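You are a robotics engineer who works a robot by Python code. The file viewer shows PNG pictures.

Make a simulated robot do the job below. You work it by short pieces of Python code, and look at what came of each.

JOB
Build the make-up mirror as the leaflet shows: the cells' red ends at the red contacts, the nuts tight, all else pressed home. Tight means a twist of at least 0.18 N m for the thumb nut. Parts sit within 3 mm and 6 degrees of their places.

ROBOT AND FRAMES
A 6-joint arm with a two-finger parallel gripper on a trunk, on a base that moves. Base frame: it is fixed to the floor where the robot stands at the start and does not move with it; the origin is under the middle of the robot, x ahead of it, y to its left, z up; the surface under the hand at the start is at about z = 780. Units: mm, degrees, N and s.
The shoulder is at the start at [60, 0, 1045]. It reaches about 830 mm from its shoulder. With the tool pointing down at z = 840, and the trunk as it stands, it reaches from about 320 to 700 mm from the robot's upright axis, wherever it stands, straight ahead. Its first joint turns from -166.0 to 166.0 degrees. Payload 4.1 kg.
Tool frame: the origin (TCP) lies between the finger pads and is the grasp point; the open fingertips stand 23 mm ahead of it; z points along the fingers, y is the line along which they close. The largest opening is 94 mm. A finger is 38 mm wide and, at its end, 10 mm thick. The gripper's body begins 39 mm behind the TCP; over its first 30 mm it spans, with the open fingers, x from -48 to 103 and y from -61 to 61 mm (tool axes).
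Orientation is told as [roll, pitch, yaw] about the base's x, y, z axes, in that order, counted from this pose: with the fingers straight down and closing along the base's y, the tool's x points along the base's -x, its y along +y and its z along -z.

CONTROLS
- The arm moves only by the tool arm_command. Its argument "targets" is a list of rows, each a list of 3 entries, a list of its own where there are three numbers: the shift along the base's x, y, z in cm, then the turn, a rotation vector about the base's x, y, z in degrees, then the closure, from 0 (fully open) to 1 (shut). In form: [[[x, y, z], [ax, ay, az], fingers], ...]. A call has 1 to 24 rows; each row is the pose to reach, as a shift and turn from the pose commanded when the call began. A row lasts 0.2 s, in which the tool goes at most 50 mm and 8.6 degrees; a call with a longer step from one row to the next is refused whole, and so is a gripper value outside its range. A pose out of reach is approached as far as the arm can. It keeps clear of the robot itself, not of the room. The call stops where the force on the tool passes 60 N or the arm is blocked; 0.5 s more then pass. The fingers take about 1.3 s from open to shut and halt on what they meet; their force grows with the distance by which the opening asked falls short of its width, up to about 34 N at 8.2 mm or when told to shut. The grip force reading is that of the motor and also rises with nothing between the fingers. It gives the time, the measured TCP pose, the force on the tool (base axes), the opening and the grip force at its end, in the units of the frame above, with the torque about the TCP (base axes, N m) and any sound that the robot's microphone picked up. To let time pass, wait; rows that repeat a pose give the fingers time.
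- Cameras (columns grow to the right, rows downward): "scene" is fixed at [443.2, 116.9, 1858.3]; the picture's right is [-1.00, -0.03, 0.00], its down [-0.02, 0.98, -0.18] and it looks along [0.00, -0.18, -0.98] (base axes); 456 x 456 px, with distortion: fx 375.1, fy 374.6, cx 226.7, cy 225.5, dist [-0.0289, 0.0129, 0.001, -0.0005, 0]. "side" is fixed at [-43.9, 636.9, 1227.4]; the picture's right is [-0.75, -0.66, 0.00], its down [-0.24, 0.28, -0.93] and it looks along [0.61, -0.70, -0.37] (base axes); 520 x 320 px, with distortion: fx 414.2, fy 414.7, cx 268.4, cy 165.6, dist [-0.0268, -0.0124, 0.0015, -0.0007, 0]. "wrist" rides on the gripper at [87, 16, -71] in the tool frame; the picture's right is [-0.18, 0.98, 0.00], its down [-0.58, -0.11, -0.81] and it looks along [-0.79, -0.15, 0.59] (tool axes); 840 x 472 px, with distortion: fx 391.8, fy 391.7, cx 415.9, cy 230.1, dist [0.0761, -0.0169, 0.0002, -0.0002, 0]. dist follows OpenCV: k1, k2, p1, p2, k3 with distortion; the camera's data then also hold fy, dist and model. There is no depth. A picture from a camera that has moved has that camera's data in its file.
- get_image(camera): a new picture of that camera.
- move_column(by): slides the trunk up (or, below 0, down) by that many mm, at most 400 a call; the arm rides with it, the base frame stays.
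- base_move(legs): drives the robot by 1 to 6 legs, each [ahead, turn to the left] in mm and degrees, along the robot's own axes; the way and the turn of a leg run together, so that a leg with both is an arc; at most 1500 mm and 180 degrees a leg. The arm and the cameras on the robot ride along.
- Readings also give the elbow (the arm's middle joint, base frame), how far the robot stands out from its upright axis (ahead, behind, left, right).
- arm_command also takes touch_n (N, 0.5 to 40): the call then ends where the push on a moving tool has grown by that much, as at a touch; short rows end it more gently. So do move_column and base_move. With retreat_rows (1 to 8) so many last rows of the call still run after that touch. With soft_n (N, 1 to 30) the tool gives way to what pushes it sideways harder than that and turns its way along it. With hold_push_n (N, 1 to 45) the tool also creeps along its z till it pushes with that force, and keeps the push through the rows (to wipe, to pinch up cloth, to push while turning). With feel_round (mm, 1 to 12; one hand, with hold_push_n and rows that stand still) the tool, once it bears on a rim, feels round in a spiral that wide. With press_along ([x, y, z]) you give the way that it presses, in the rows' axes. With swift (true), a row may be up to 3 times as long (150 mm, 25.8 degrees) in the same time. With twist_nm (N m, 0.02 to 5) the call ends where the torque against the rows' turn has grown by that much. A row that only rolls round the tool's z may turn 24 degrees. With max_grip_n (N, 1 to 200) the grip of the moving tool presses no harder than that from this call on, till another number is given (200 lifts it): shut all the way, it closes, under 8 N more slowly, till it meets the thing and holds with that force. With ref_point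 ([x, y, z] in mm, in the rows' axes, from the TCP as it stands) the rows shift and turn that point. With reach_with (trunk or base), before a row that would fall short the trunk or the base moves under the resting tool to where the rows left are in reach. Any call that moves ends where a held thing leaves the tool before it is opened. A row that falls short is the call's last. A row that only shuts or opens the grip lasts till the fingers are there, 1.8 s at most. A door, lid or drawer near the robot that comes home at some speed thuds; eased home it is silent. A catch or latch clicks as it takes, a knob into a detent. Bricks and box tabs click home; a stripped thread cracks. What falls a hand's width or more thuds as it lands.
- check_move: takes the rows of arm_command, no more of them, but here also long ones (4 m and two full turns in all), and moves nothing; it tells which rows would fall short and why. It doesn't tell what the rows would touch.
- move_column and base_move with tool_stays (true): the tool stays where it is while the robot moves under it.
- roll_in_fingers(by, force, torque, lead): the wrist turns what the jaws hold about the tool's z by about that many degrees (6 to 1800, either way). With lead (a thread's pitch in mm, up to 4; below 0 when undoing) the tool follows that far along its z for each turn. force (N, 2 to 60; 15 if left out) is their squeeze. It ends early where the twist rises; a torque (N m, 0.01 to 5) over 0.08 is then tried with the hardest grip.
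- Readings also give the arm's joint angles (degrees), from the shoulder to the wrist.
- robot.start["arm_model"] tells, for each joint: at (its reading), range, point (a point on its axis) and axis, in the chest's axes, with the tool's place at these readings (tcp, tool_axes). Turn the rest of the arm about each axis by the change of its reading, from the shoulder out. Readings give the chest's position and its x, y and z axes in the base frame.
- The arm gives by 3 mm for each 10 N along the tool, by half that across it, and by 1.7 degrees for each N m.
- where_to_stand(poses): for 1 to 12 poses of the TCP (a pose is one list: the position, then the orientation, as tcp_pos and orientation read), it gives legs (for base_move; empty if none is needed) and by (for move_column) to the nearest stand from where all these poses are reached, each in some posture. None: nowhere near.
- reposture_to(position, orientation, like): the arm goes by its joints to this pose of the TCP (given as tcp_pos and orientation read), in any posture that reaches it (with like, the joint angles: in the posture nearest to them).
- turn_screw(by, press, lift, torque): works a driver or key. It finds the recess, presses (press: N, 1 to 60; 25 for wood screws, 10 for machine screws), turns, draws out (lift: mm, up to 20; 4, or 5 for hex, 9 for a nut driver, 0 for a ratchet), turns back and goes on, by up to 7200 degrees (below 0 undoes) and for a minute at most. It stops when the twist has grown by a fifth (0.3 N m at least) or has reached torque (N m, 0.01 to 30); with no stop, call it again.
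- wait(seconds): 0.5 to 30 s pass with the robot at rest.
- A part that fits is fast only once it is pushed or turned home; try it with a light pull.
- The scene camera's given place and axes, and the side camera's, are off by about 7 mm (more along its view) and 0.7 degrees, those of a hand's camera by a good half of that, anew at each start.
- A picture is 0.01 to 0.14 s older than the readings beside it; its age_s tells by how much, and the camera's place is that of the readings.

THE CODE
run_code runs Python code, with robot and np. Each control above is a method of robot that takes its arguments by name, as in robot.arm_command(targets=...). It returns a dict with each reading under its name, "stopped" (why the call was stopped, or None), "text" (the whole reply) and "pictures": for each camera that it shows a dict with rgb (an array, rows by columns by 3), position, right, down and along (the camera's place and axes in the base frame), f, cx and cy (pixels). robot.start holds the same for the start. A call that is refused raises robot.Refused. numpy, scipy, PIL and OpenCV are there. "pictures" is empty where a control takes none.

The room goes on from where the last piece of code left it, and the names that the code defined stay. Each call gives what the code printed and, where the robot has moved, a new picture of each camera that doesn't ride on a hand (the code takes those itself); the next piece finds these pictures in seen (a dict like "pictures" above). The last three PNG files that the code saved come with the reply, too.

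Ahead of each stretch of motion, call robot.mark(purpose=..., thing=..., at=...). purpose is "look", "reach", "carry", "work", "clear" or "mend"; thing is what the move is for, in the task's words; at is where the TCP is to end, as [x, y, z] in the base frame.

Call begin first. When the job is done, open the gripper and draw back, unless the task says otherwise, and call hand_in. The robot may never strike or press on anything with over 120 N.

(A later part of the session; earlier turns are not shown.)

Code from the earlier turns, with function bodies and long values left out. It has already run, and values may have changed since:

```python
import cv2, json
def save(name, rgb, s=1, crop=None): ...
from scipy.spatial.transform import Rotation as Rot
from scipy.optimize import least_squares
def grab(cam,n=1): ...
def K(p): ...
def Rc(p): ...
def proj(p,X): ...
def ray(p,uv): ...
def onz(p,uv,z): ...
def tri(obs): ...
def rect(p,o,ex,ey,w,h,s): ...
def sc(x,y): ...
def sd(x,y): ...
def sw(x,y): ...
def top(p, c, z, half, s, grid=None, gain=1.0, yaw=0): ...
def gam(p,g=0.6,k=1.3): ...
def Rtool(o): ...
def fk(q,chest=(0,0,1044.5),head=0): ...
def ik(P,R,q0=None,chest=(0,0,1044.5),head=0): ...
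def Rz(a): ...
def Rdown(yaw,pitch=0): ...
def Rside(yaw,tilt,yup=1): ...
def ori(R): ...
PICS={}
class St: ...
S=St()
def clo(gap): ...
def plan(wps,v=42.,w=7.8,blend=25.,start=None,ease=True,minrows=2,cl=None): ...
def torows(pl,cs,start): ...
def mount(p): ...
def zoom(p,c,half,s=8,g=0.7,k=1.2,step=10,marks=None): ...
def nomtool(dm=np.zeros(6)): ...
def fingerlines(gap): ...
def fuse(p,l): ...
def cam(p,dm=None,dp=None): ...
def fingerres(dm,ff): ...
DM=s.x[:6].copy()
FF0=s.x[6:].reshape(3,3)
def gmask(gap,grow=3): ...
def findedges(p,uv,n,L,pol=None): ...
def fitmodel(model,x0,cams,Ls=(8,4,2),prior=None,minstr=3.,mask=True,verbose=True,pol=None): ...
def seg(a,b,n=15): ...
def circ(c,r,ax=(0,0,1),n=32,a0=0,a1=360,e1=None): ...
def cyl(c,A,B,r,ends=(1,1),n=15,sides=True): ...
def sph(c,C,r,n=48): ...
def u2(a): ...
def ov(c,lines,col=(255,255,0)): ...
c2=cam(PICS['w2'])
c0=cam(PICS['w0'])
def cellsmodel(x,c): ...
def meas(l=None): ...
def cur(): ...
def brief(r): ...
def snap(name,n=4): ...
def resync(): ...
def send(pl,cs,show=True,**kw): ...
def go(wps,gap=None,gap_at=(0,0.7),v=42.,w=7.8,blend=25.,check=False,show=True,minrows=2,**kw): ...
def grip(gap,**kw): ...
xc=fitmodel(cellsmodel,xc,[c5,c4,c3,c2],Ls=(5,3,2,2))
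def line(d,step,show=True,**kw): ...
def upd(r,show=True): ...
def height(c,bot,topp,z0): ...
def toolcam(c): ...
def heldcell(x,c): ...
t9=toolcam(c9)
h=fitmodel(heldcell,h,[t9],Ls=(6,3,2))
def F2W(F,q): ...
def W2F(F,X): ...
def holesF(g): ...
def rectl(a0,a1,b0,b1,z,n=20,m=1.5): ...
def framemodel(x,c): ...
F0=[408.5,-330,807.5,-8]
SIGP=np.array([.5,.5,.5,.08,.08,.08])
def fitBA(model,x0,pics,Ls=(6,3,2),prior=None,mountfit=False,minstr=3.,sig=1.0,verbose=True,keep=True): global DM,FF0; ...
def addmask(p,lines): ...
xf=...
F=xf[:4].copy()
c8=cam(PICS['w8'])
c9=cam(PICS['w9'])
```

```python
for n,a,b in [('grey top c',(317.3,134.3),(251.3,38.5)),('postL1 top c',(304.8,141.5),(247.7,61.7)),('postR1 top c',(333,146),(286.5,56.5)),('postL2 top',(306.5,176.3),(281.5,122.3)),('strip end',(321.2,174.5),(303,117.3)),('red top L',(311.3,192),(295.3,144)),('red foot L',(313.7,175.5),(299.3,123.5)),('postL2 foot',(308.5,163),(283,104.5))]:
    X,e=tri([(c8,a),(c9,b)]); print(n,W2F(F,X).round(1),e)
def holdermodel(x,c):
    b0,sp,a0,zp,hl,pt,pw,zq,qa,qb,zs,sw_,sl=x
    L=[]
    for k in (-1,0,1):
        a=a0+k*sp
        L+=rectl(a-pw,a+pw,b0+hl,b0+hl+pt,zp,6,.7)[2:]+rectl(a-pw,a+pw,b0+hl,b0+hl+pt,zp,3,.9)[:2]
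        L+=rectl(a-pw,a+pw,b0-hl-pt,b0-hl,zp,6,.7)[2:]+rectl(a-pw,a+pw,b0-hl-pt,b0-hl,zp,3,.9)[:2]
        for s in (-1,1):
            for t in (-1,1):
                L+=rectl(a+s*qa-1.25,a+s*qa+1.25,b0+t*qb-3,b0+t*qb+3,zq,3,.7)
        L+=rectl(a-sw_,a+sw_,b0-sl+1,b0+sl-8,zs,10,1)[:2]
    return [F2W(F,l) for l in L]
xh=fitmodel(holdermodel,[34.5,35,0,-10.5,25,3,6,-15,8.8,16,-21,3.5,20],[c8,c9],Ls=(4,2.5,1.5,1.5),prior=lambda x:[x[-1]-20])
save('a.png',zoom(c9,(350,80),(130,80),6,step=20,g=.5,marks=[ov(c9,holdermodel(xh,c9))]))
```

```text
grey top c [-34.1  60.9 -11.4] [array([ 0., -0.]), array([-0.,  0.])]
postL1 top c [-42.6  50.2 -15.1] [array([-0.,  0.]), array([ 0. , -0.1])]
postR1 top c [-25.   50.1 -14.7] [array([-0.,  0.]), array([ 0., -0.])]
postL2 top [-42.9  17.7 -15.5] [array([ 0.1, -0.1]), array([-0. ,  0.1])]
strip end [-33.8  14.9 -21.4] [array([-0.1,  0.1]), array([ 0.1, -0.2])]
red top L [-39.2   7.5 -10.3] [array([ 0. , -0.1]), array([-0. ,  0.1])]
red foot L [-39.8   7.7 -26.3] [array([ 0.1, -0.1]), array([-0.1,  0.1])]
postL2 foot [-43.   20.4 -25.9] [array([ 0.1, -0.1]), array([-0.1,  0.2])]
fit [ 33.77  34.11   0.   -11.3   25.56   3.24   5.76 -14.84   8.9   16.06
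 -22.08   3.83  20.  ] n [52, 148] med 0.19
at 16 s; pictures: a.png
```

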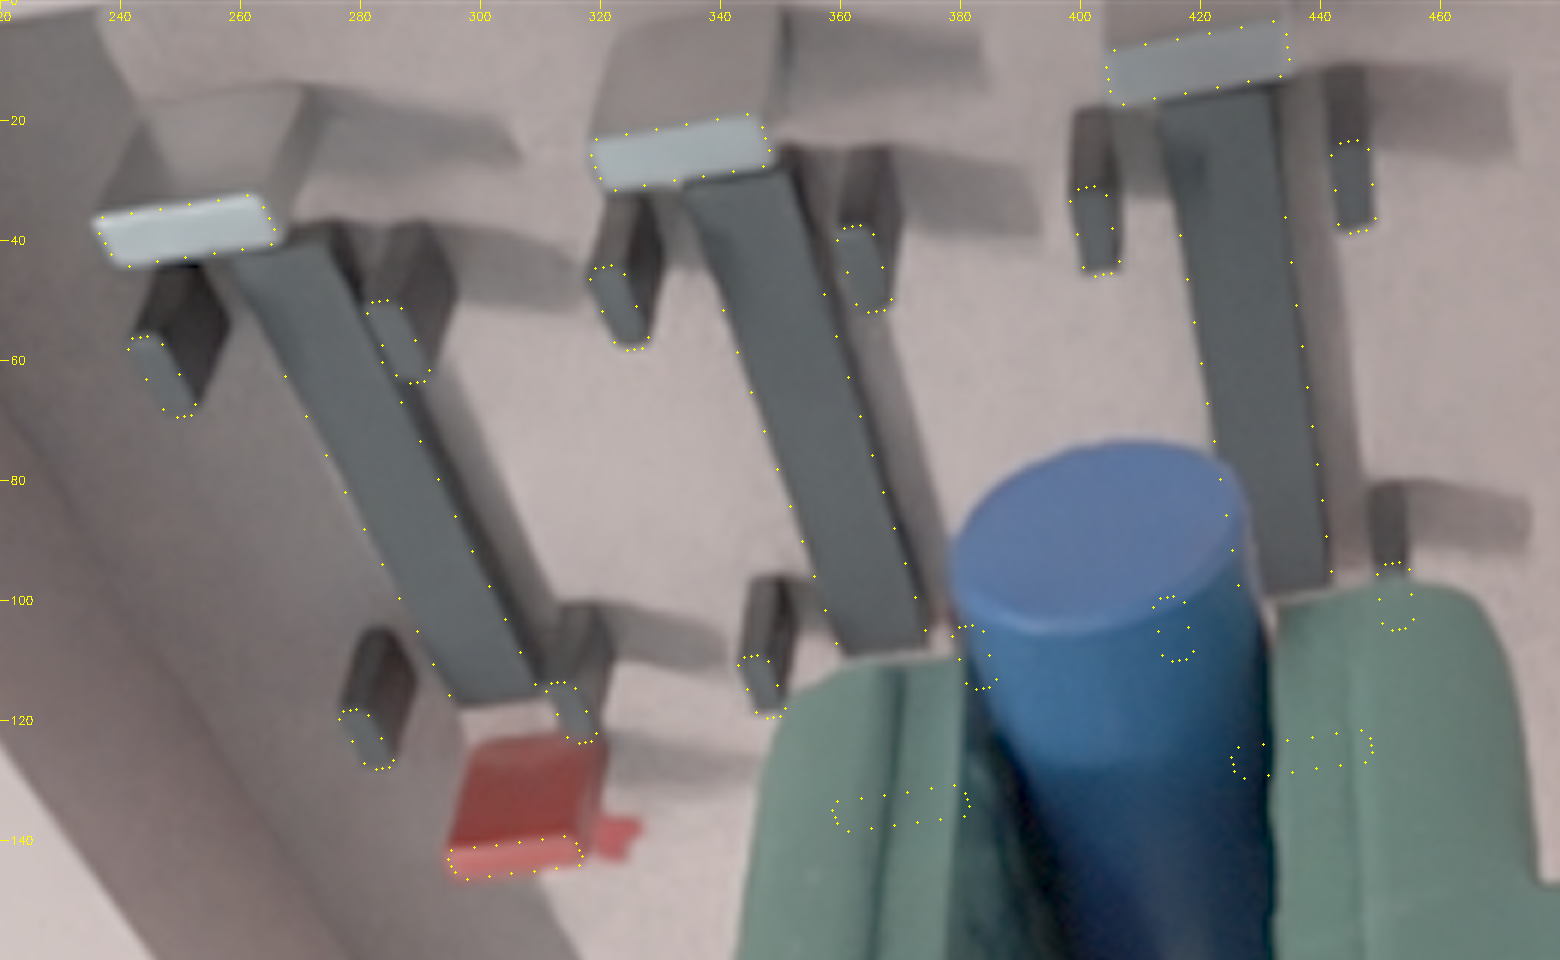

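```python
G=xf[4:].copy(); G[:4]=[90,135,98,45]; G[5:7]=[120,160]
def frameF(c,parts):
    L=[]
    if 'holes' in parts: L+=[circ(q,G[4],n=20) for q in holesF(G)]
    if 'rim' in parts: L+=rectl(-120,120,-160,160,0,40)
    if 'cav' in parts: L+=rectl(-G[7],G[7],-G[8],G[8],0,25)
    return L
def holdF(ks):
    b0,sp,a0,zp,hl,pt,pw,zq,qa,qb,zs,sw_,sl=xh; L=[]
    for k in ks:
        a=a0+k*sp
        L+=rectl(a-pw,a+pw,b0+hl,b0+hl+pt,zp,6,.7)[2:]+rectl(a-pw,a+pw,b0+hl,b0+hl+pt,zp,3,.9)[:2]
        L+=rectl(a-pw,a+pw,b0-hl-pt,b0-hl,zp,6,.7)[2:]+rectl(a-pw,a+pw,b0-hl-pt,b0-hl,zp,3,.9)[:2]
        for s in (-1,1):
            for t in (-1,1): L+=rectl(a+s*qa-1.25,a+s*qa+1.25,b0+t*qb-3,b0+t*qb+3,zq,3,.7)
    return L
def locate(c,LF,Ls=(7,4,2,1.5),verbose=True):
    """frame pose as this picture sees it (tilts are small free terms)"""
    def m(x,c):
        Rt=Rot.from_rotvec(np.radians([x[4],x[5],0])).as_matrix(); o=c['Pt']
        return [(F2W(x[:4],l)-o)@Rt.T+o for l in LF]
    x=fitmodel(m,np.r_[F,0,0],[c],Ls=Ls,prior=lambda x:np.r_[(x[:3]-F[:3])/2*.5,(x[3]-F[3])/.3*.5,x[4:]/.1*.5],verbose=verbose)
    locate.lines=m(x,c); return x[:4]
t9=toolcam(cam(PICS['w9'])); t9['mask']=gmask(13.5); h=fitmodel(heldcell,h,[t9],Ls=(3,2))
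Rcell=Rdown(F[3]-90)
def celltarget(Fx,k,h,z):
    X=F2W(Fx,[xh[2]+k*xh[1],xh[0],0])-Rcell@np.array([h[0]-0.8,h[1],0]); X[2]=z; return X
T=celltarget(F,1,h,835); print(T)
go([(T+[0,0,14],Rcell),(T,Rcell)],v=16,blend=6)
c=snap('w10'); t=toolcam(c); h=fitmodel(heldcell,h,[t],Ls=(3,2)); addmask(PICS['w10'],heldcell(h,t)); c=cam(PICS['w10'])
Fx=locate(c,frameF(c,'holes rim cav')+holdF((-1,0,1)))
print('error to fix',(celltarget(Fx,1,h,835)-c['Pt']).round(2),'cmd-meas',(S.P-c['Pt']).round(2),ori(c['Rt']).round(2))
save('a.png',zoom(c,(400,120),(260,120),3,step=20,g=.5,marks=[ov(c,locate.lines)]))
```

```text
fit [ 0.06  0.16 22.6   0.24 -0.14] n [29] med 0.08
[ 445.23892923 -300.11203021  835.        ]
t=17.3 P=[ 445.1 -300.6  834.5] o=[ -0.1   0.2 -98.9] F=[1.0, 0.6, 0.1] T=[0.02, -0.01, 0.01] gap=13.5 gf=10.2
fit [-0.35  0.07 23.    0.05 -0.09] n [20] med 0.09
fit [ 4.0642e+02 -3.2919e+02  8.0977e+02 -8.8100e+00 -3.0000e-02 -1.4000e-01] n [190] med 0.15
error to fix [-0.15  0.11  0.34] cmd-meas [-0.32 -0.12  0.34] [ -0.11   0.19 -98.91]
at 17 s; pictures: scene, side, a.png
```

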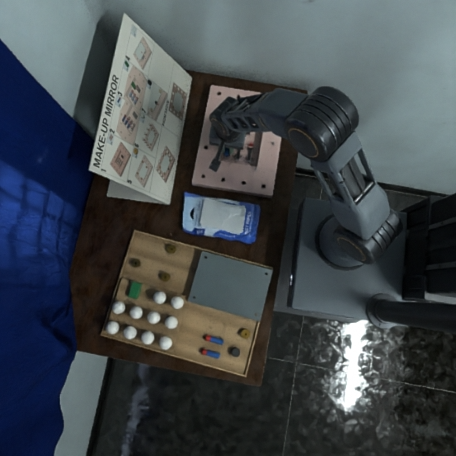

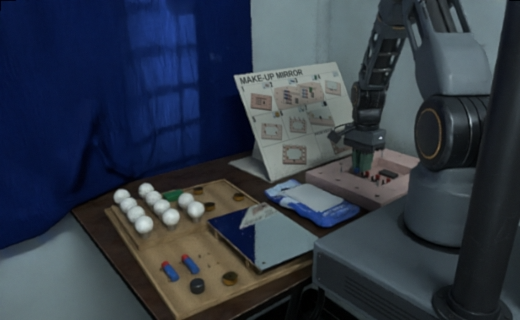

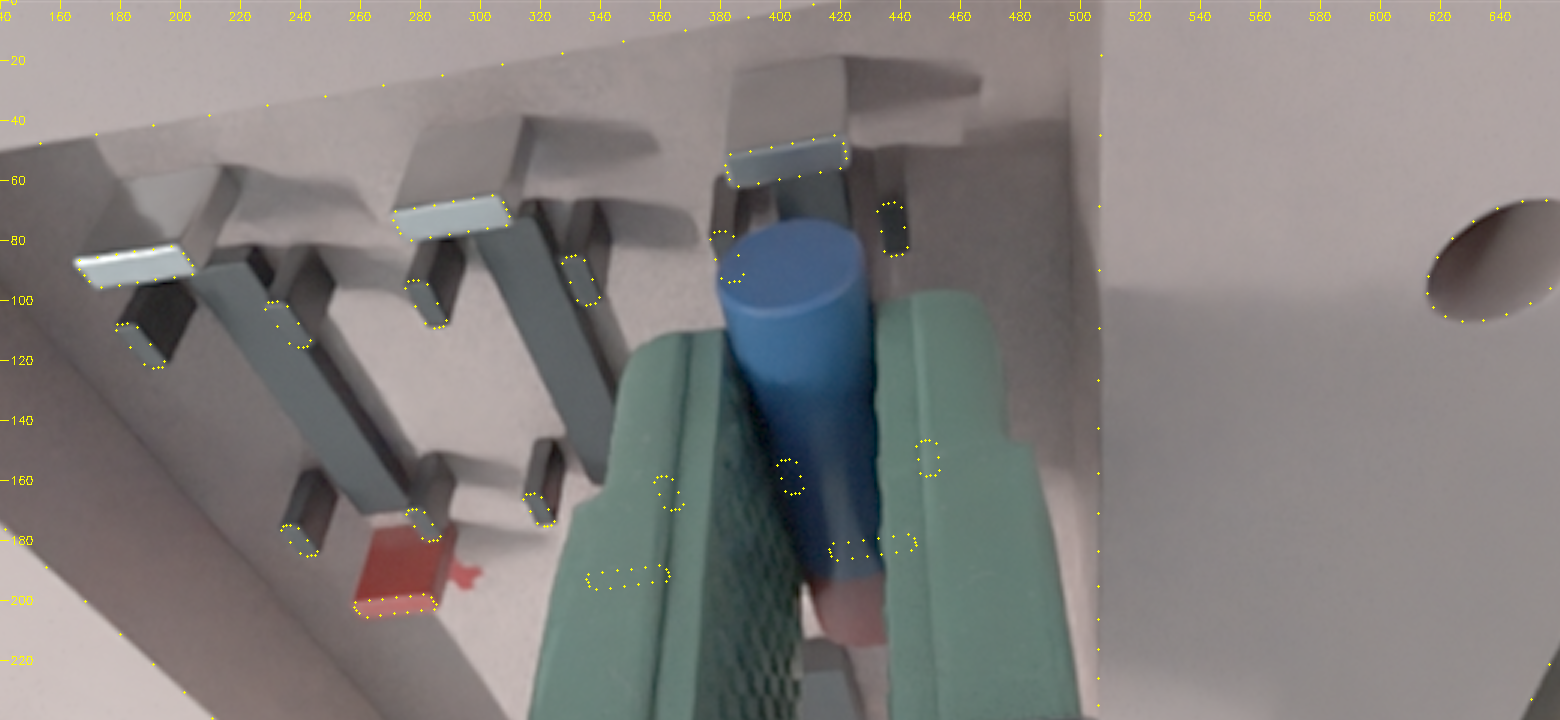

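```python
r=line([-0.15,-0.2,-20],1.5,touch_n=4)
c=snap('w11'); print(c['Pt'])
t=toolcam(c); h=fitmodel(heldcell,h,[t],Ls=(5,3,2))
save('a.png',zoom(c,(400,130),(160,110),5,step=20,g=.5))
```

```text
t=20.0 P=[ 445.8 -300.8  823.1] o=[  0.    0.1 -98.9] F=[-0.1, -0.8, 0.0] T=[-0.01, -0.01, -0.01] gap=13.5 gf=9.5
   >> ["stopped in row 11: the force on the tool changed by as much as was asked; the commanded pose now lies on the row's line, as far along as the tool got"]
[ 446.16935234 -300.33924062  822.78855569]
fit [-0.57  0.03 23.77 -1.7  -0.48] n [25] med 0.12
at 20 s; pictures: scene, side, a.png
```

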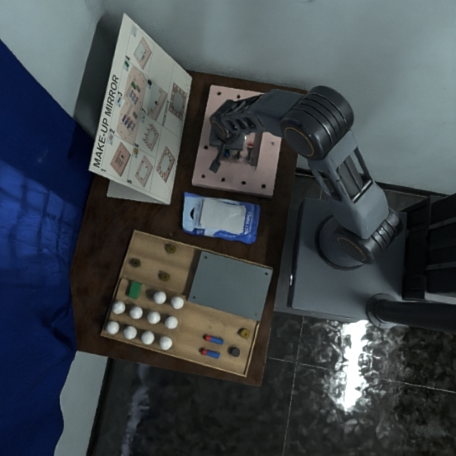

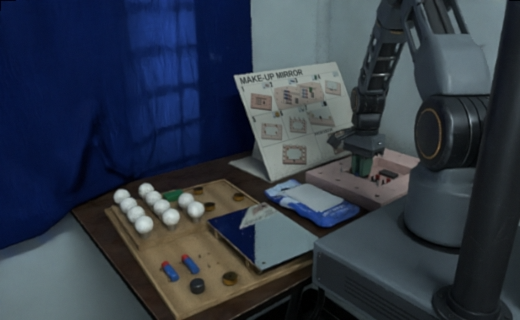

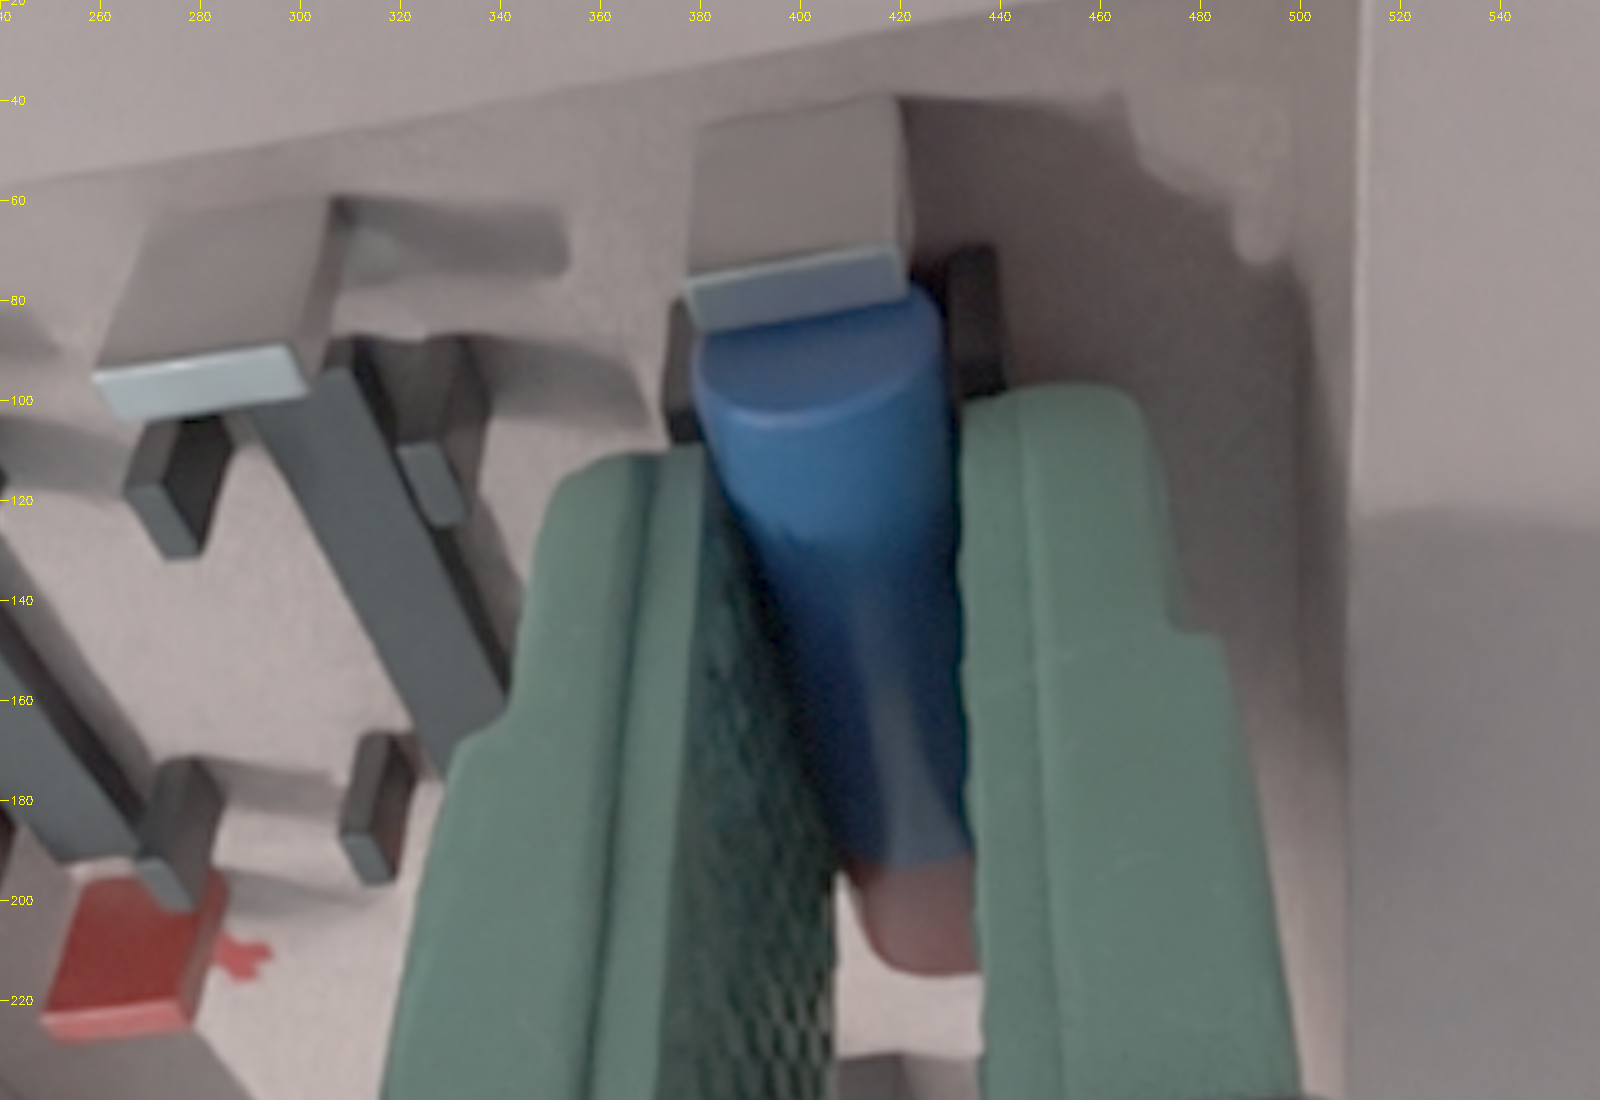

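```python
h=np.array([0.05,0.1,22.6,0,0])
addmask(PICS['w11'],heldcell(h,t)); c=cam(PICS['w11'])
Fx=locate(c,frameF(c,'holes rim cav')+holdF((-1,0,1)))
print('cell centre in frame',W2F(Fx,c['Pt']+c['Rt']@h[:3]).round(2),'holder',xh[1].round(2),xh[0].round(2))
r=line([0,0,-2.0],0.7); print(r['text'][-200:])
r=upd(robot.wait(seconds=0.5))
```

```text
fit [ 4.0657e+02 -3.2903e+02  8.0994e+02 -8.8800e+00 -4.0000e-02 -1.7000e-01] n [159] med 0.14
cell centre in frame [34.8  34.55 -9.75] holder 34.11 33.77
t=20.6 P=[ 445.6 -300.6  822.7] o=[ -0.    0.1 -98.9] F=[-0.1, 0.8, 2.8] T=[0.0, 0.01, 0.0] gap=13.5 gf=10.3
 y, heading: [70.1, -2.8, -8.0]
stands out: [470.0, 264.0, 268.0, 296.0]
chest position: [69.4, -4.8, 1044.7]
chest axes: [[0.9902, -0.1394, 0.0001], [0.1394, 0.9902, -0.0001], [-0.0001, 0.0001, 1.0]]
t=21.1 P=[ 445.5 -300.6  822.7] o=[ -0.    0.1 -98.9] F=[-0.1, -0.6, 2.9] T=[0.01, -0.02, 0.01] gap=13.5 gf=10.3
   >> ['mean force: [-0.18, 0.02, 2.7]']
at 21 s; pictures: scene, side
```

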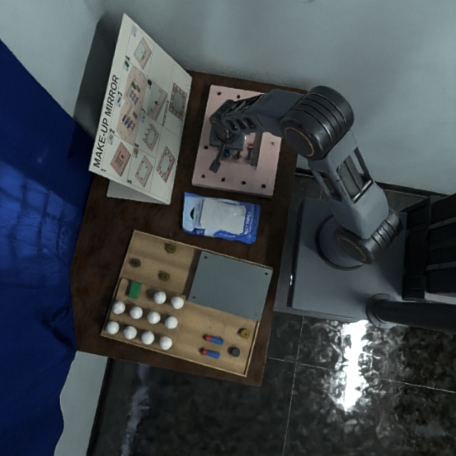

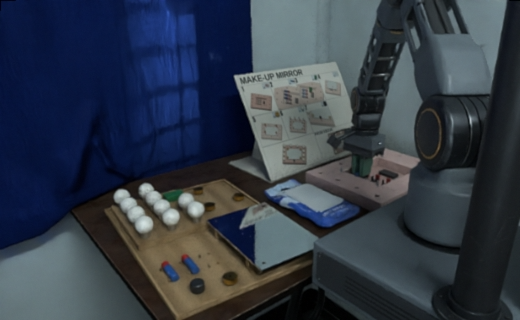

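```python
robot.mark(purpose='work',thing='first cell',at=[445.3,-300.5,818])
r=line([-0.3,0,-6],1.0,touch_n=18,max_grip_n=25)
c=snap('w12'); print(c['Pt'],S.P)
t=toolcam(c); h2=fitmodel(heldcell,h,[t],Ls=(6,3,2),prior=lambda x:[(x[0]-0.05)*10])
save('a.png',zoom(c,(400,130),(160,110),4,step=20,g=.5))
```

```text
t=22.7 P=[ 445.1 -300.6  819.4] o=[ -0.1   0.  -98.9] F=[-1.0, 1.8, 8.9] T=[0.07, 0.08, 0.06] gap=12.9 gf=19.5
[ 445.66399868 -299.96576106  819.41558716] [ 444.84975855 -300.23092445  815.11057633]
fit [ 0.05  0.09 23.09 -1.28 -0.44] n [21] med 0.21
at 23 s; pictures: scene, side, a.png
```

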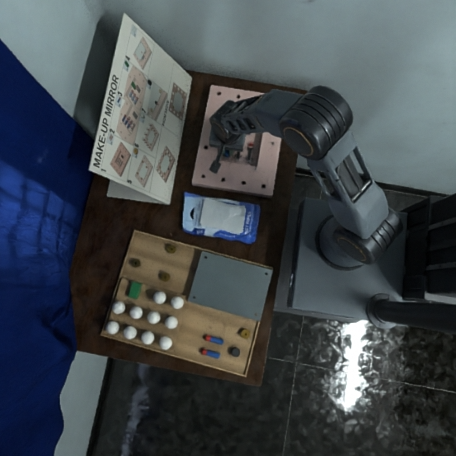

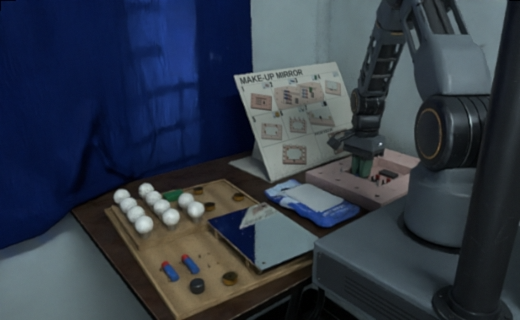

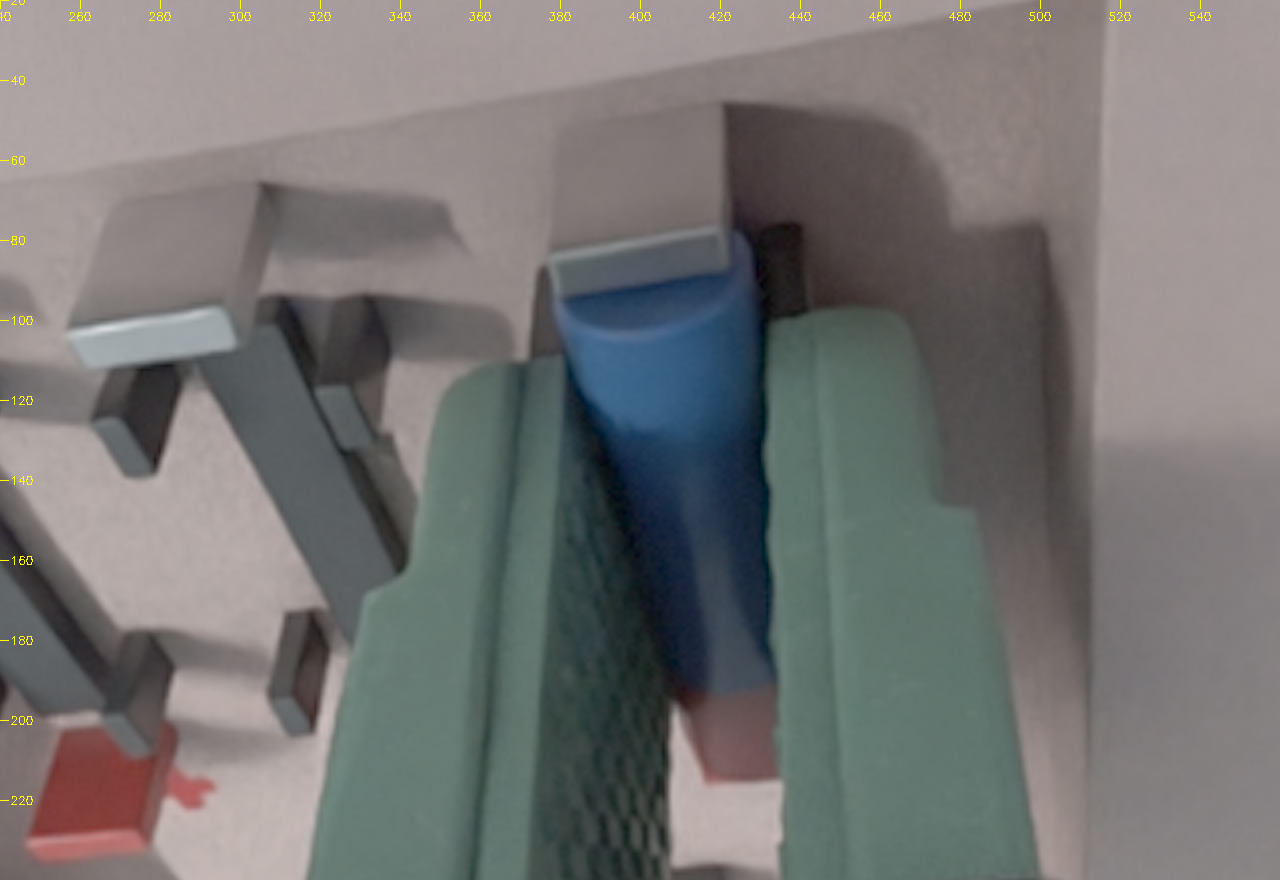

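```python
def presscell(ztop=830.5):
    P=S.P.copy(); R=S.R
    z=lambda v: np.array([P[0],P[1],v])
    send([(z(818.5),R,0),(z(818.5),R,0),(z(825),R,0),(z(ztop),R,0),(z(ztop),R,0)],[S.c,clo(19),clo(19),clo(19),clo(1.0)],max_grip_n=12)
    return line([0,0,-14],1.2,touch_n=24)
r=presscell(831.5)
c=snap('w13'); print(c['Pt'],S.P)
save('a.png',zoom(c,(400,130),(160,110),4,step=20,g=.5))
```

```text
t=25.8 P=[ 445.8 -300.   831.7] o=[  0.    0.  -98.8] F=[0.3, -0.8, -0.2] T=[0.01, 0.04, 0.0] gap=0.0 gf=15.2
t=28.8 P=[ 446.1 -300.9  825.9] o=[  0.1  -0.  -98.7] F=[0.6, 2.4, 19.3] T=[0.11, 0.0, 0.02] gap=0.0 gf=15.5
   >> ['heard: snap']
[ 446.79445653 -299.86488311  825.68004498] [ 444.84975855 -300.23092445  817.5       ]
at 29 s; pictures: scene, side, a.png
```

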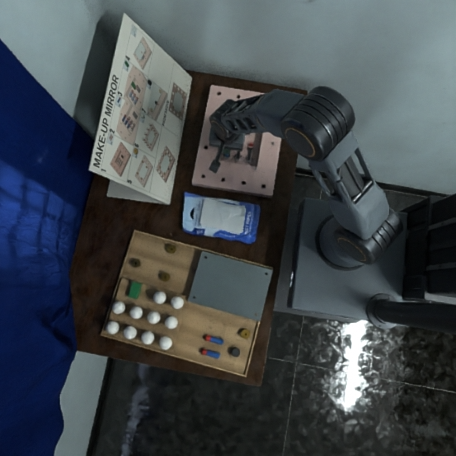

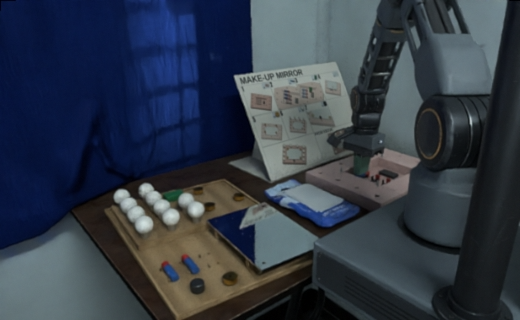

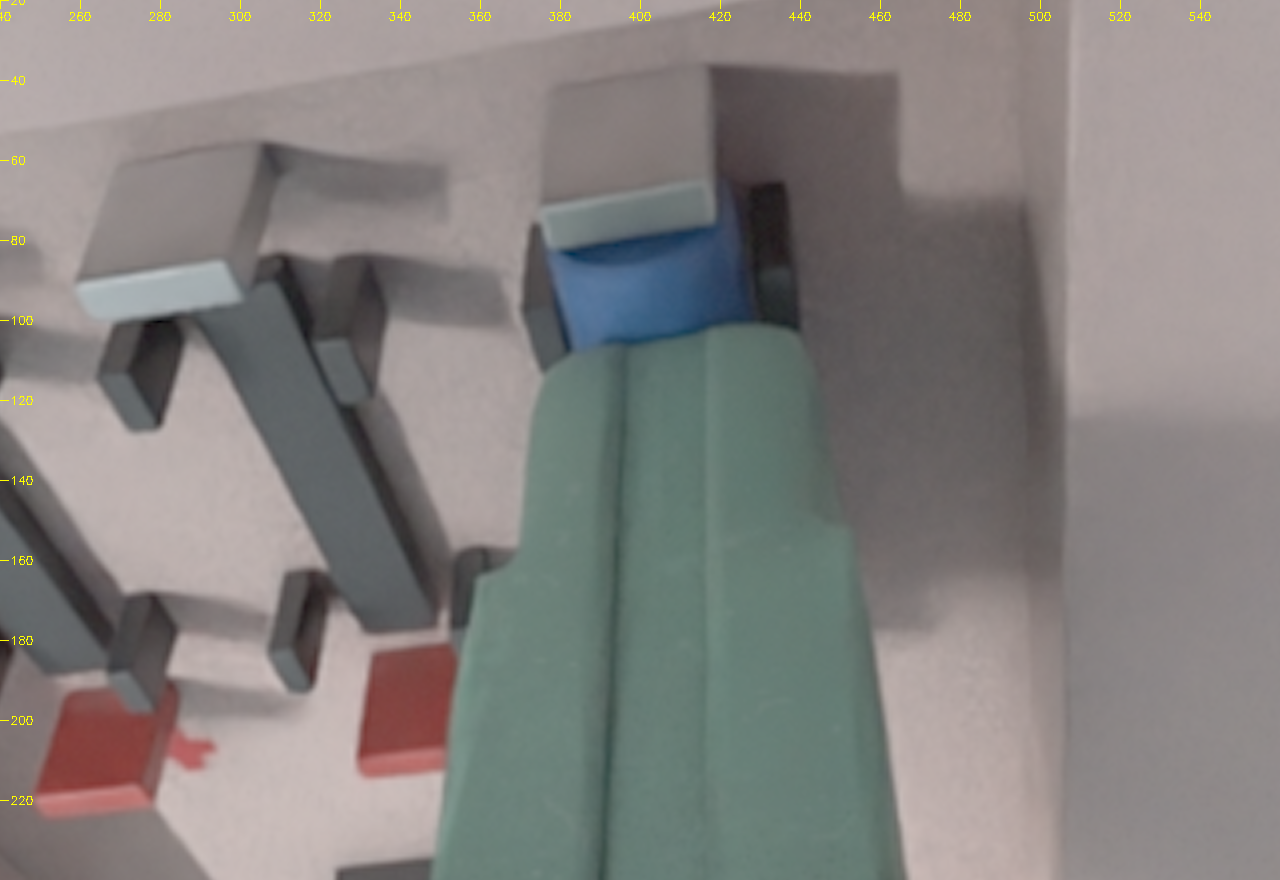

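```python
xc=fitmodel(cellsmodel,xc,[cam(PICS[k]) for k in ('w5','w4','w3','w2')],Ls=(3,2))
CELL=xc[3:].reshape(3,3).copy(); CZ,CR,CL=xc[:3]
def onecell(x,c): C=np.array([x[0],x[1],CZ]); return cyl(c,C-u2(x[2])*CL/2,C+u2(x[2])*CL/2,CR)
def reachcell(i,name):
    C=CELL[i]; R=Rdown(C[2]); P0=S.P.copy()
    robot.mark(purpose='reach',thing=name,at=[C[0],C[1],814.5])
    go([(np.r_[P0[:2],895],S.R),((452,-200,915),Rdown(-85)),((C[0]-3,C[1]-60,900),Rdown(-20)),((C[0],C[1],865),R),((C[0],C[1],832),R)],gap=19.5,gap_at=(0.1,0.6),v=44)
    c=snap('c%d'%i); x=fitmodel(onecell,C,[c],Ls=(8,4,2))
    d=np.r_[x[:2]-c['Pt'][:2],0]; print('offset',d.round(2),'cmd-meas',(S.P-c['Pt']).round(2))
    save('a.png',zoom(c,(420,130),(160,110),4,step=20,marks=[ov(c,onecell(x,c))]))
    return x,d
x,d=reachcell(1,'second cell')
```

```text
fit [791.1    7.03  48.54 464.55 220.11 -14.34 474.11 257.32 -14.45 483.65
 294.61 -14.37] n [170, 171, 85, 37] med 0.19
t=32.7 P=[473.4 257.3 832.7] o=[ -0.1  -0.2 -14.5] F=[0.2, 0.3, 0.6] T=[-0.03, 0.03, -0.02] gap=19.4 gf=0.0
fit [474.06 256.4  -14.29] n [54] med 0.22
offset [ 0.46 -0.68  0.  ] cmd-meas [ 0.51  0.23 -0.42]
at 33 s; pictures: scene, side, a.png
```

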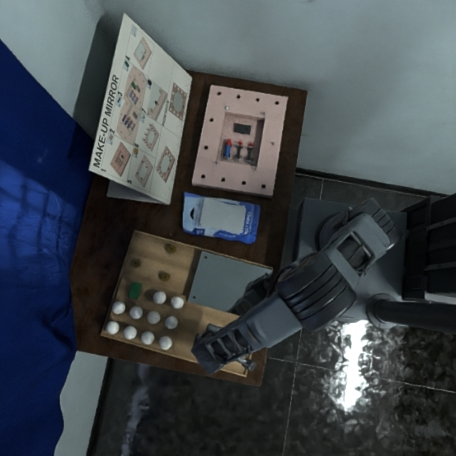

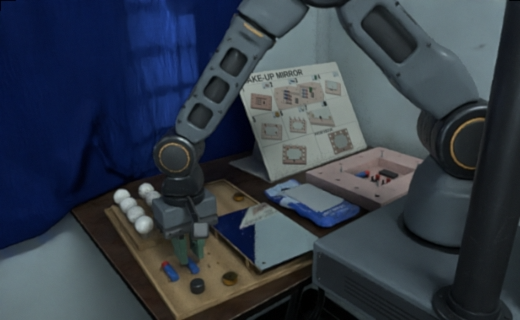

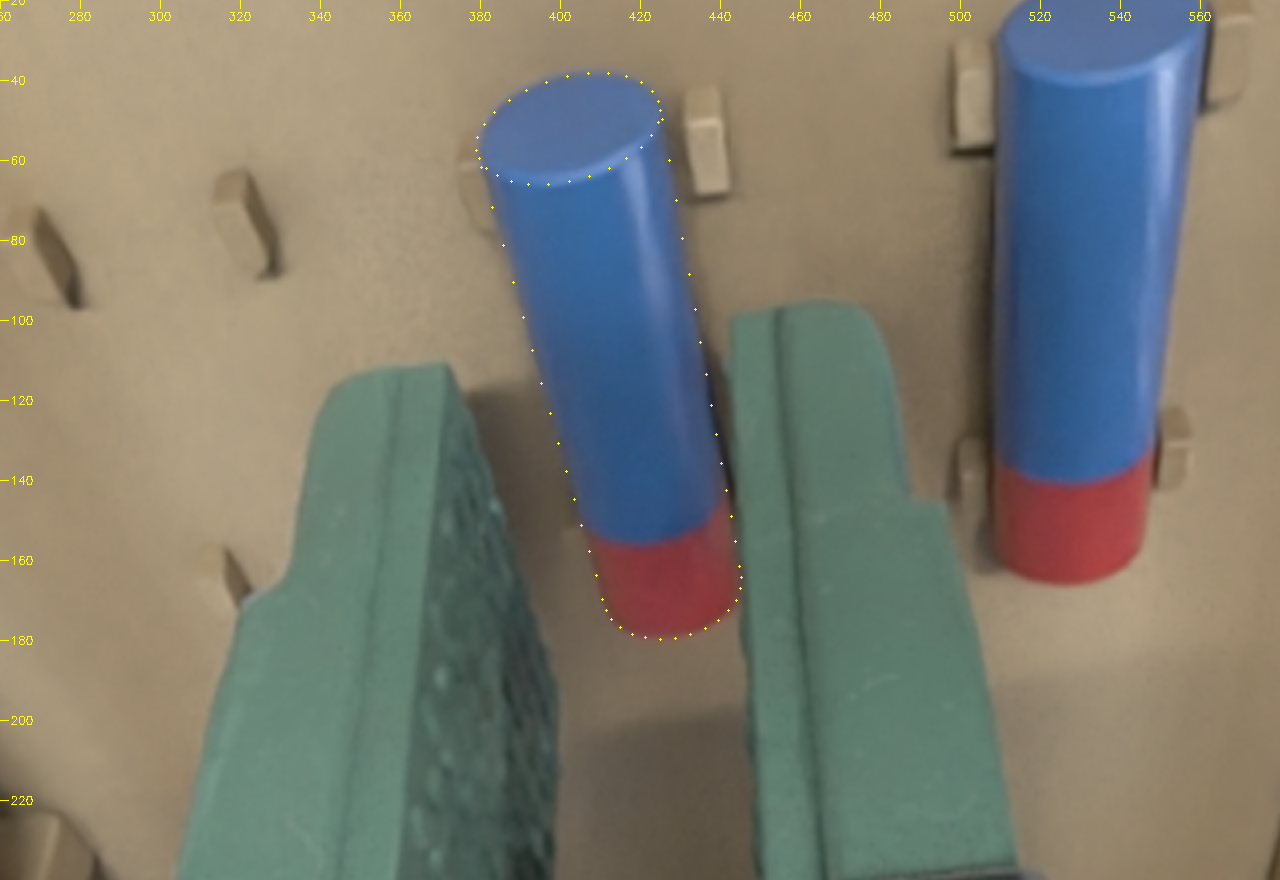

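```python
CZ=792.2; CR=7.0; CL=48.2
def gripcell(i):
    c=cam(PICS['c%d'%i]); x=fitmodel(onecell,CELL[i],[c],Ls=(8,4,2),verbose=False); d=np.r_[x[:2]-c['Pt'][:2],0]
    P=S.P+d; R=S.R; z=lambda v: np.array([P[0],P[1],v])
    send([(z(826),R,0),(z(819),R,0),(z(815.5),R,0),(z(814.5),R,0),(z(814.5),R,0)],[S.c]*4+[1.0],max_grip_n=12)
    c=snap('cg%d'%i); t=toolcam(c); hh=fitmodel(heldcell,[0,0,22.6,0,0],[t],Ls=(6,3,2),prior=lambda x:[(x[2]-22.6)*3,x[3]*2])
    return hh
def carrycell(k,hh,name):
    T=celltarget(F,k,hh,835); robot.mark(purpose='carry',thing=name,at=[T[0],T[1],819])
    P0=S.P.copy()
    go([(P0+[0,0,50],S.R),((458,P0[1]-90,905),Rdown(-26)),((T[0]+8,-230,905),Rdown(-92)),(np.r_[T[:2],872],Rcell),(T,Rcell)],v=42)
    c=snap('cp%d'%k); t=toolcam(c); h2=fitmodel(heldcell,hh,[t],Ls=(3,2),prior=lambda x:[(x[2]-hh[2])*10,x[3]*2]); addmask(PICS['cp%d'%k],heldcell(h2,t)); c=cam(PICS['cp%d'%k])
    Fx=locate(c,frameF(c,'holes rim cav')+holdF([j for j in (-1,0,1) if j<=k]))
    e=celltarget(Fx,k,h2,835)-c['Pt']; e[2]=0; print('error to fix',e.round(2),'cmd-meas',(S.P-c['Pt']).round(2))
    save('a.png',zoom(c,(400,120),(260,120),3,step=20,g=.5,marks=[ov(c,locate.lines)]))
    return e
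hh=gripcell(1)
assert 12<S.r['finger_gap']<14.5
e=carrycell(0,hh,'second cell')
```

```text
t=34.9 P=[473.3 257.  814.5] o=[ -0.1  -0.2 -14.5] F=[0.4, 0.2, 0.2] T=[0.0, 0.01, 0.02] gap=13.1 gf=9.6
fit [ 0.53  0.07 22.57  0.35 -0.08] n [26] med 0.14
t=38.8 P=[ 410.4 -295.8  836.6] o=[  0.   -0.1 -98.7] F=[0.7, 0.1, -0.2] T=[-0.01, 0.0, -0.02] gap=13.1 gf=10.4
fit [ 4.000e-01 -1.000e-02  2.257e+01  1.100e-01  1.000e-01] n [27] med 0.10
fit [ 4.0659e+02 -3.2893e+02  8.1047e+02 -8.8000e+00 -1.2000e-01 -9.0000e-02] n [134] med 0.12
error to fix [0.59 0.35 0.  ] cmd-meas [ 0.31  0.18 -1.85]
at 39 s; pictures: scene, side, a.png
```

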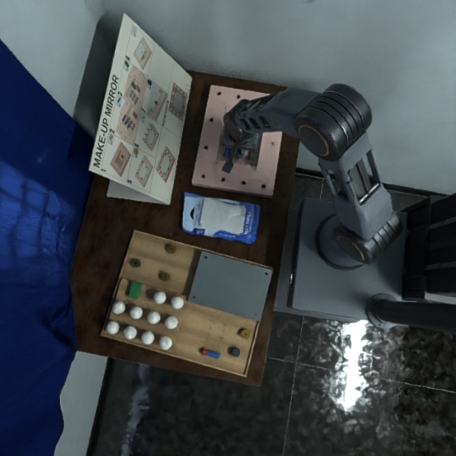

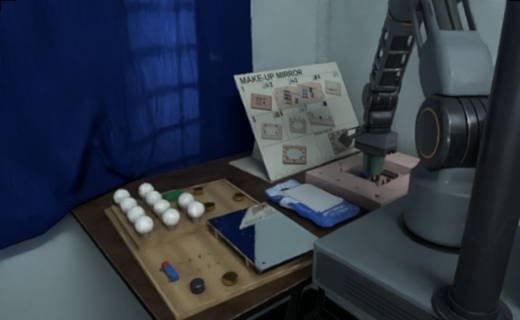

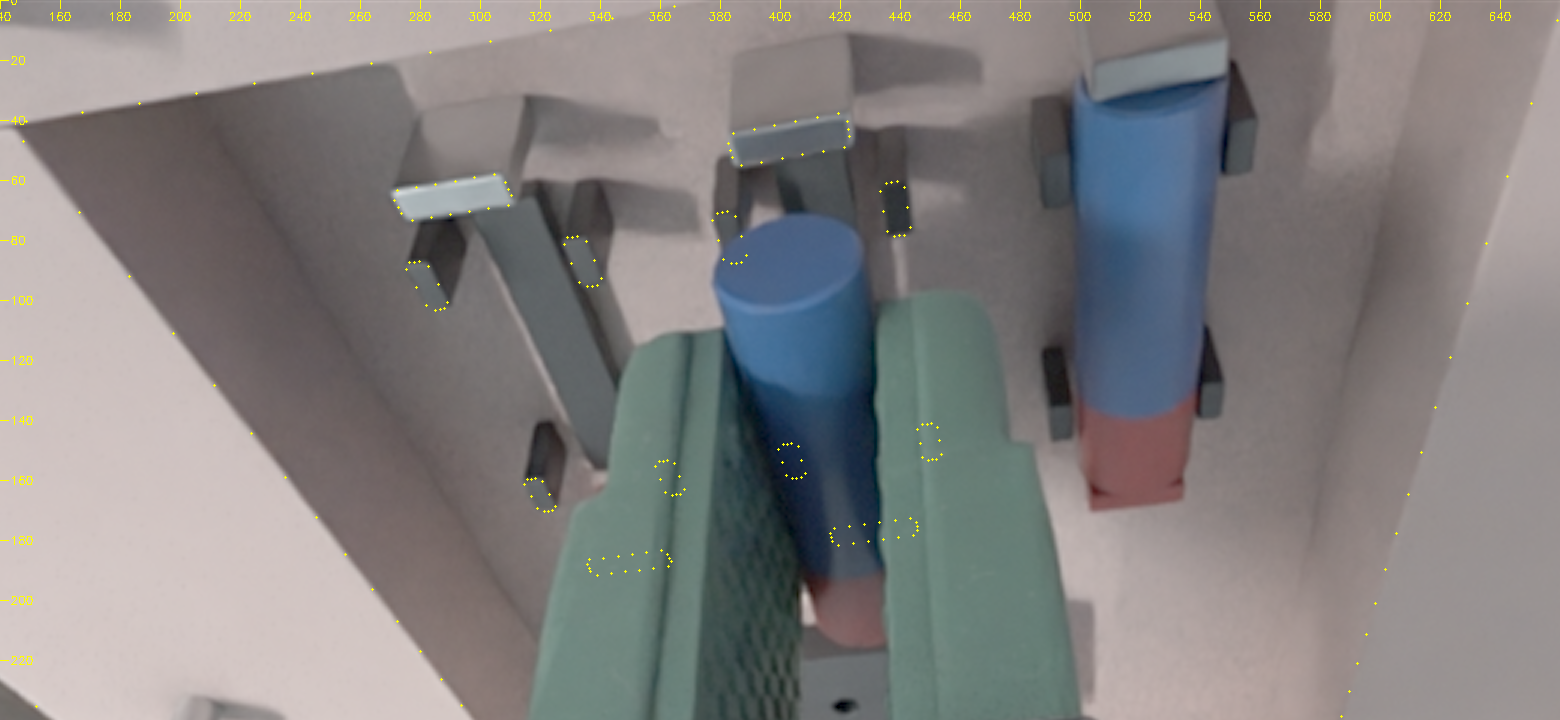

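```python
def setcell(e,k,name):
    c=cam(PICS['cp%d'%k]); e=e-0.6*(S.P-c['Pt']); P=S.P+e; R=S.R; z=lambda v: np.array([P[0],P[1],v])
    zs=[831,827,824.5,822.5,820.5,818.7,817,815.8]
    r=send([(z(v),R,0) for v in zs],[S.c]*len(zs),touch_n=16,max_grip_n=22)
    assert not r['stopped'] and meas()[0][2]<821.5
    robot.mark(purpose='work',thing=name,at=[P[0],P[1],826])
    send([(z(818.5),R,0),(z(818.5),R,0),(z(825),R,0),(z(831),R,0),(z(831),R,0)],[S.c,clo(19),clo(19),clo(19),clo(1.0)],max_grip_n=12)
    return line([0,0,-13],1.6,touch_n=24)
r=setcell(e,0,'second cell')
```

```text
t=40.6 P=[ 411.2 -295.6  820.3] o=[ -0.1  -0.1 -98.8] F=[-3.8, 0.0, 12.0] T=[0.04, 0.08, -0.04] gap=13.1 gf=19.7
t=43.5 P=[ 412.5 -296.2  830.8] o=[  0.1  -0.  -98.7] F=[0.4, -0.2, -0.1] T=[-0.04, 0.01, -0.01] gap=0.0 gf=26.0
t=45.9 P=[ 413.3 -295.5  825. ] o=[  0.1   0.  -98.7] F=[-2.4, 1.5, 17.7] T=[0.11, 0.08, 0.01] gap=0.0 gf=26.5
   >> ['heard: snap']
at 46 s; pictures: scene, side
```

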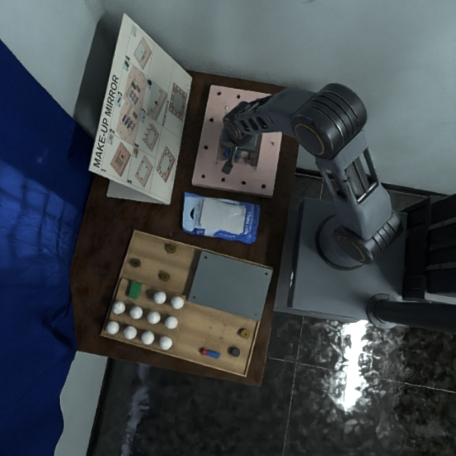

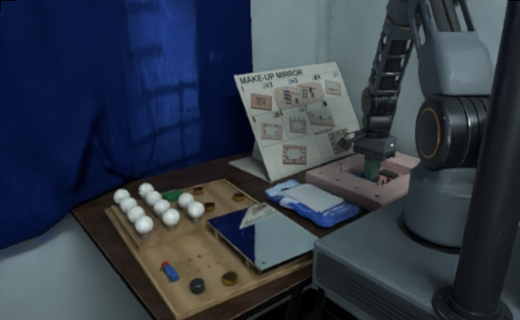

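```python
CELL[2]=[482.9,294.3,-14.4]
x,d=reachcell(2,'third cell')
assert np.linalg.norm(d)<3
hh=gripcell(2)
assert 12<S.r['finger_gap']<14.5
e=carrycell(-1,hh,'third cell')
```

```text
t=50.1 P=[484.1 293.6 832.5] o=[  0.    0.3 -14.4] F=[-1.0, 0.5, 0.6] T=[-0.01, 0.03, -0.03] gap=20.0 gf=0.0
fit [482.62 294.17 -14.36] n [48] med 0.28
offset [-1.74  0.38  0.  ] cmd-meas [-1.46  0.51 -0.45]
t=52.4 P=[481.8 294.9 815.6] o=[  0.    0.3 -14.4] F=[0.4, 0.2, 0.1] T=[-0.01, 0.02, -0.01] gap=13.0 gf=9.6
fit [-0.16  0.31 22.63 -0.04 -0.22] n [33] med 0.12
t=56.5 P=[ 378.2 -288.7  835.7] o=[  0.1   0.2 -98.8] F=[0.4, 0.1, 0.0] T=[-0.02, 0.03, 0.03] gap=13.0 gf=9.7
fit [-0.12  0.14 22.64  0.2  -0.07] n [28] med 0.18
fit [ 4.0580e+02 -3.2819e+02  8.0993e+02 -8.8100e+00 -1.5000e-01 -4.0000e-02] n [82] med 0.11
error to fix [-1.32 -0.36  0.  ] cmd-meas [-0.87 -1.06 -0.77]
at 56 s; pictures: scene, side, a.png
```

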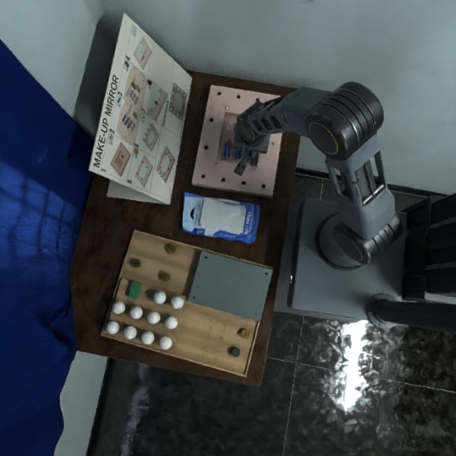

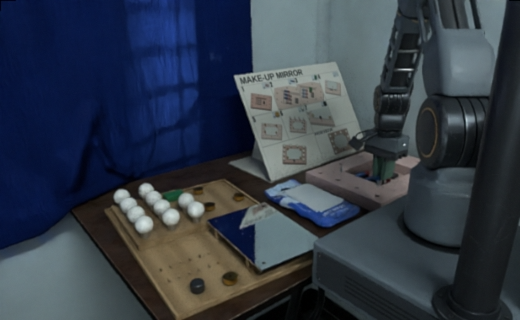

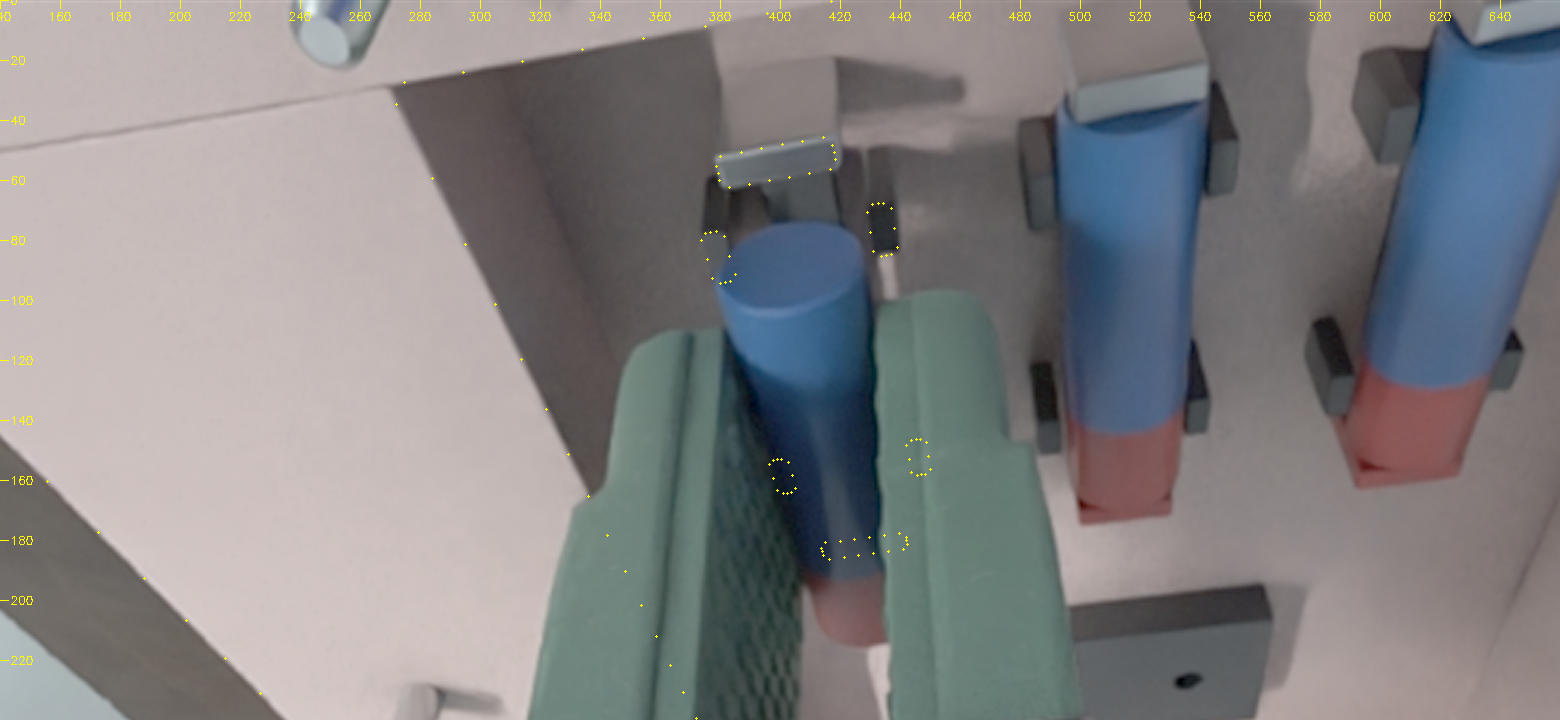

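```python
r=setcell(e,-1,'third cell')
c=snap('w14'); save('a.png',c['rgb'],2)
```

```text
t=58.3 P=[ 377.5 -288.8  819.2] o=[  0.2   0.1 -98.8] F=[-0.4, 1.0, 9.3] T=[-0.04, 0.04, 0.0] gap=12.7 gf=22.3
   >> ['heard: snap']
t=60.9 P=[ 377.7 -289.6  830.3] o=[  0.1   0.  -98.7] F=[-0.3, -0.1, -0.3] T=[0.01, 0.04, -0.01] gap=0.0 gf=18.1
t=63.3 P=[ 377.4 -290.   825.5] o=[  0.3   0.  -98.8] F=[0.2, 2.1, 18.3] T=[0.12, -0.01, -0.02] gap=0.0 gf=25.3
at 63 s; pictures: scene, side, a.png
```

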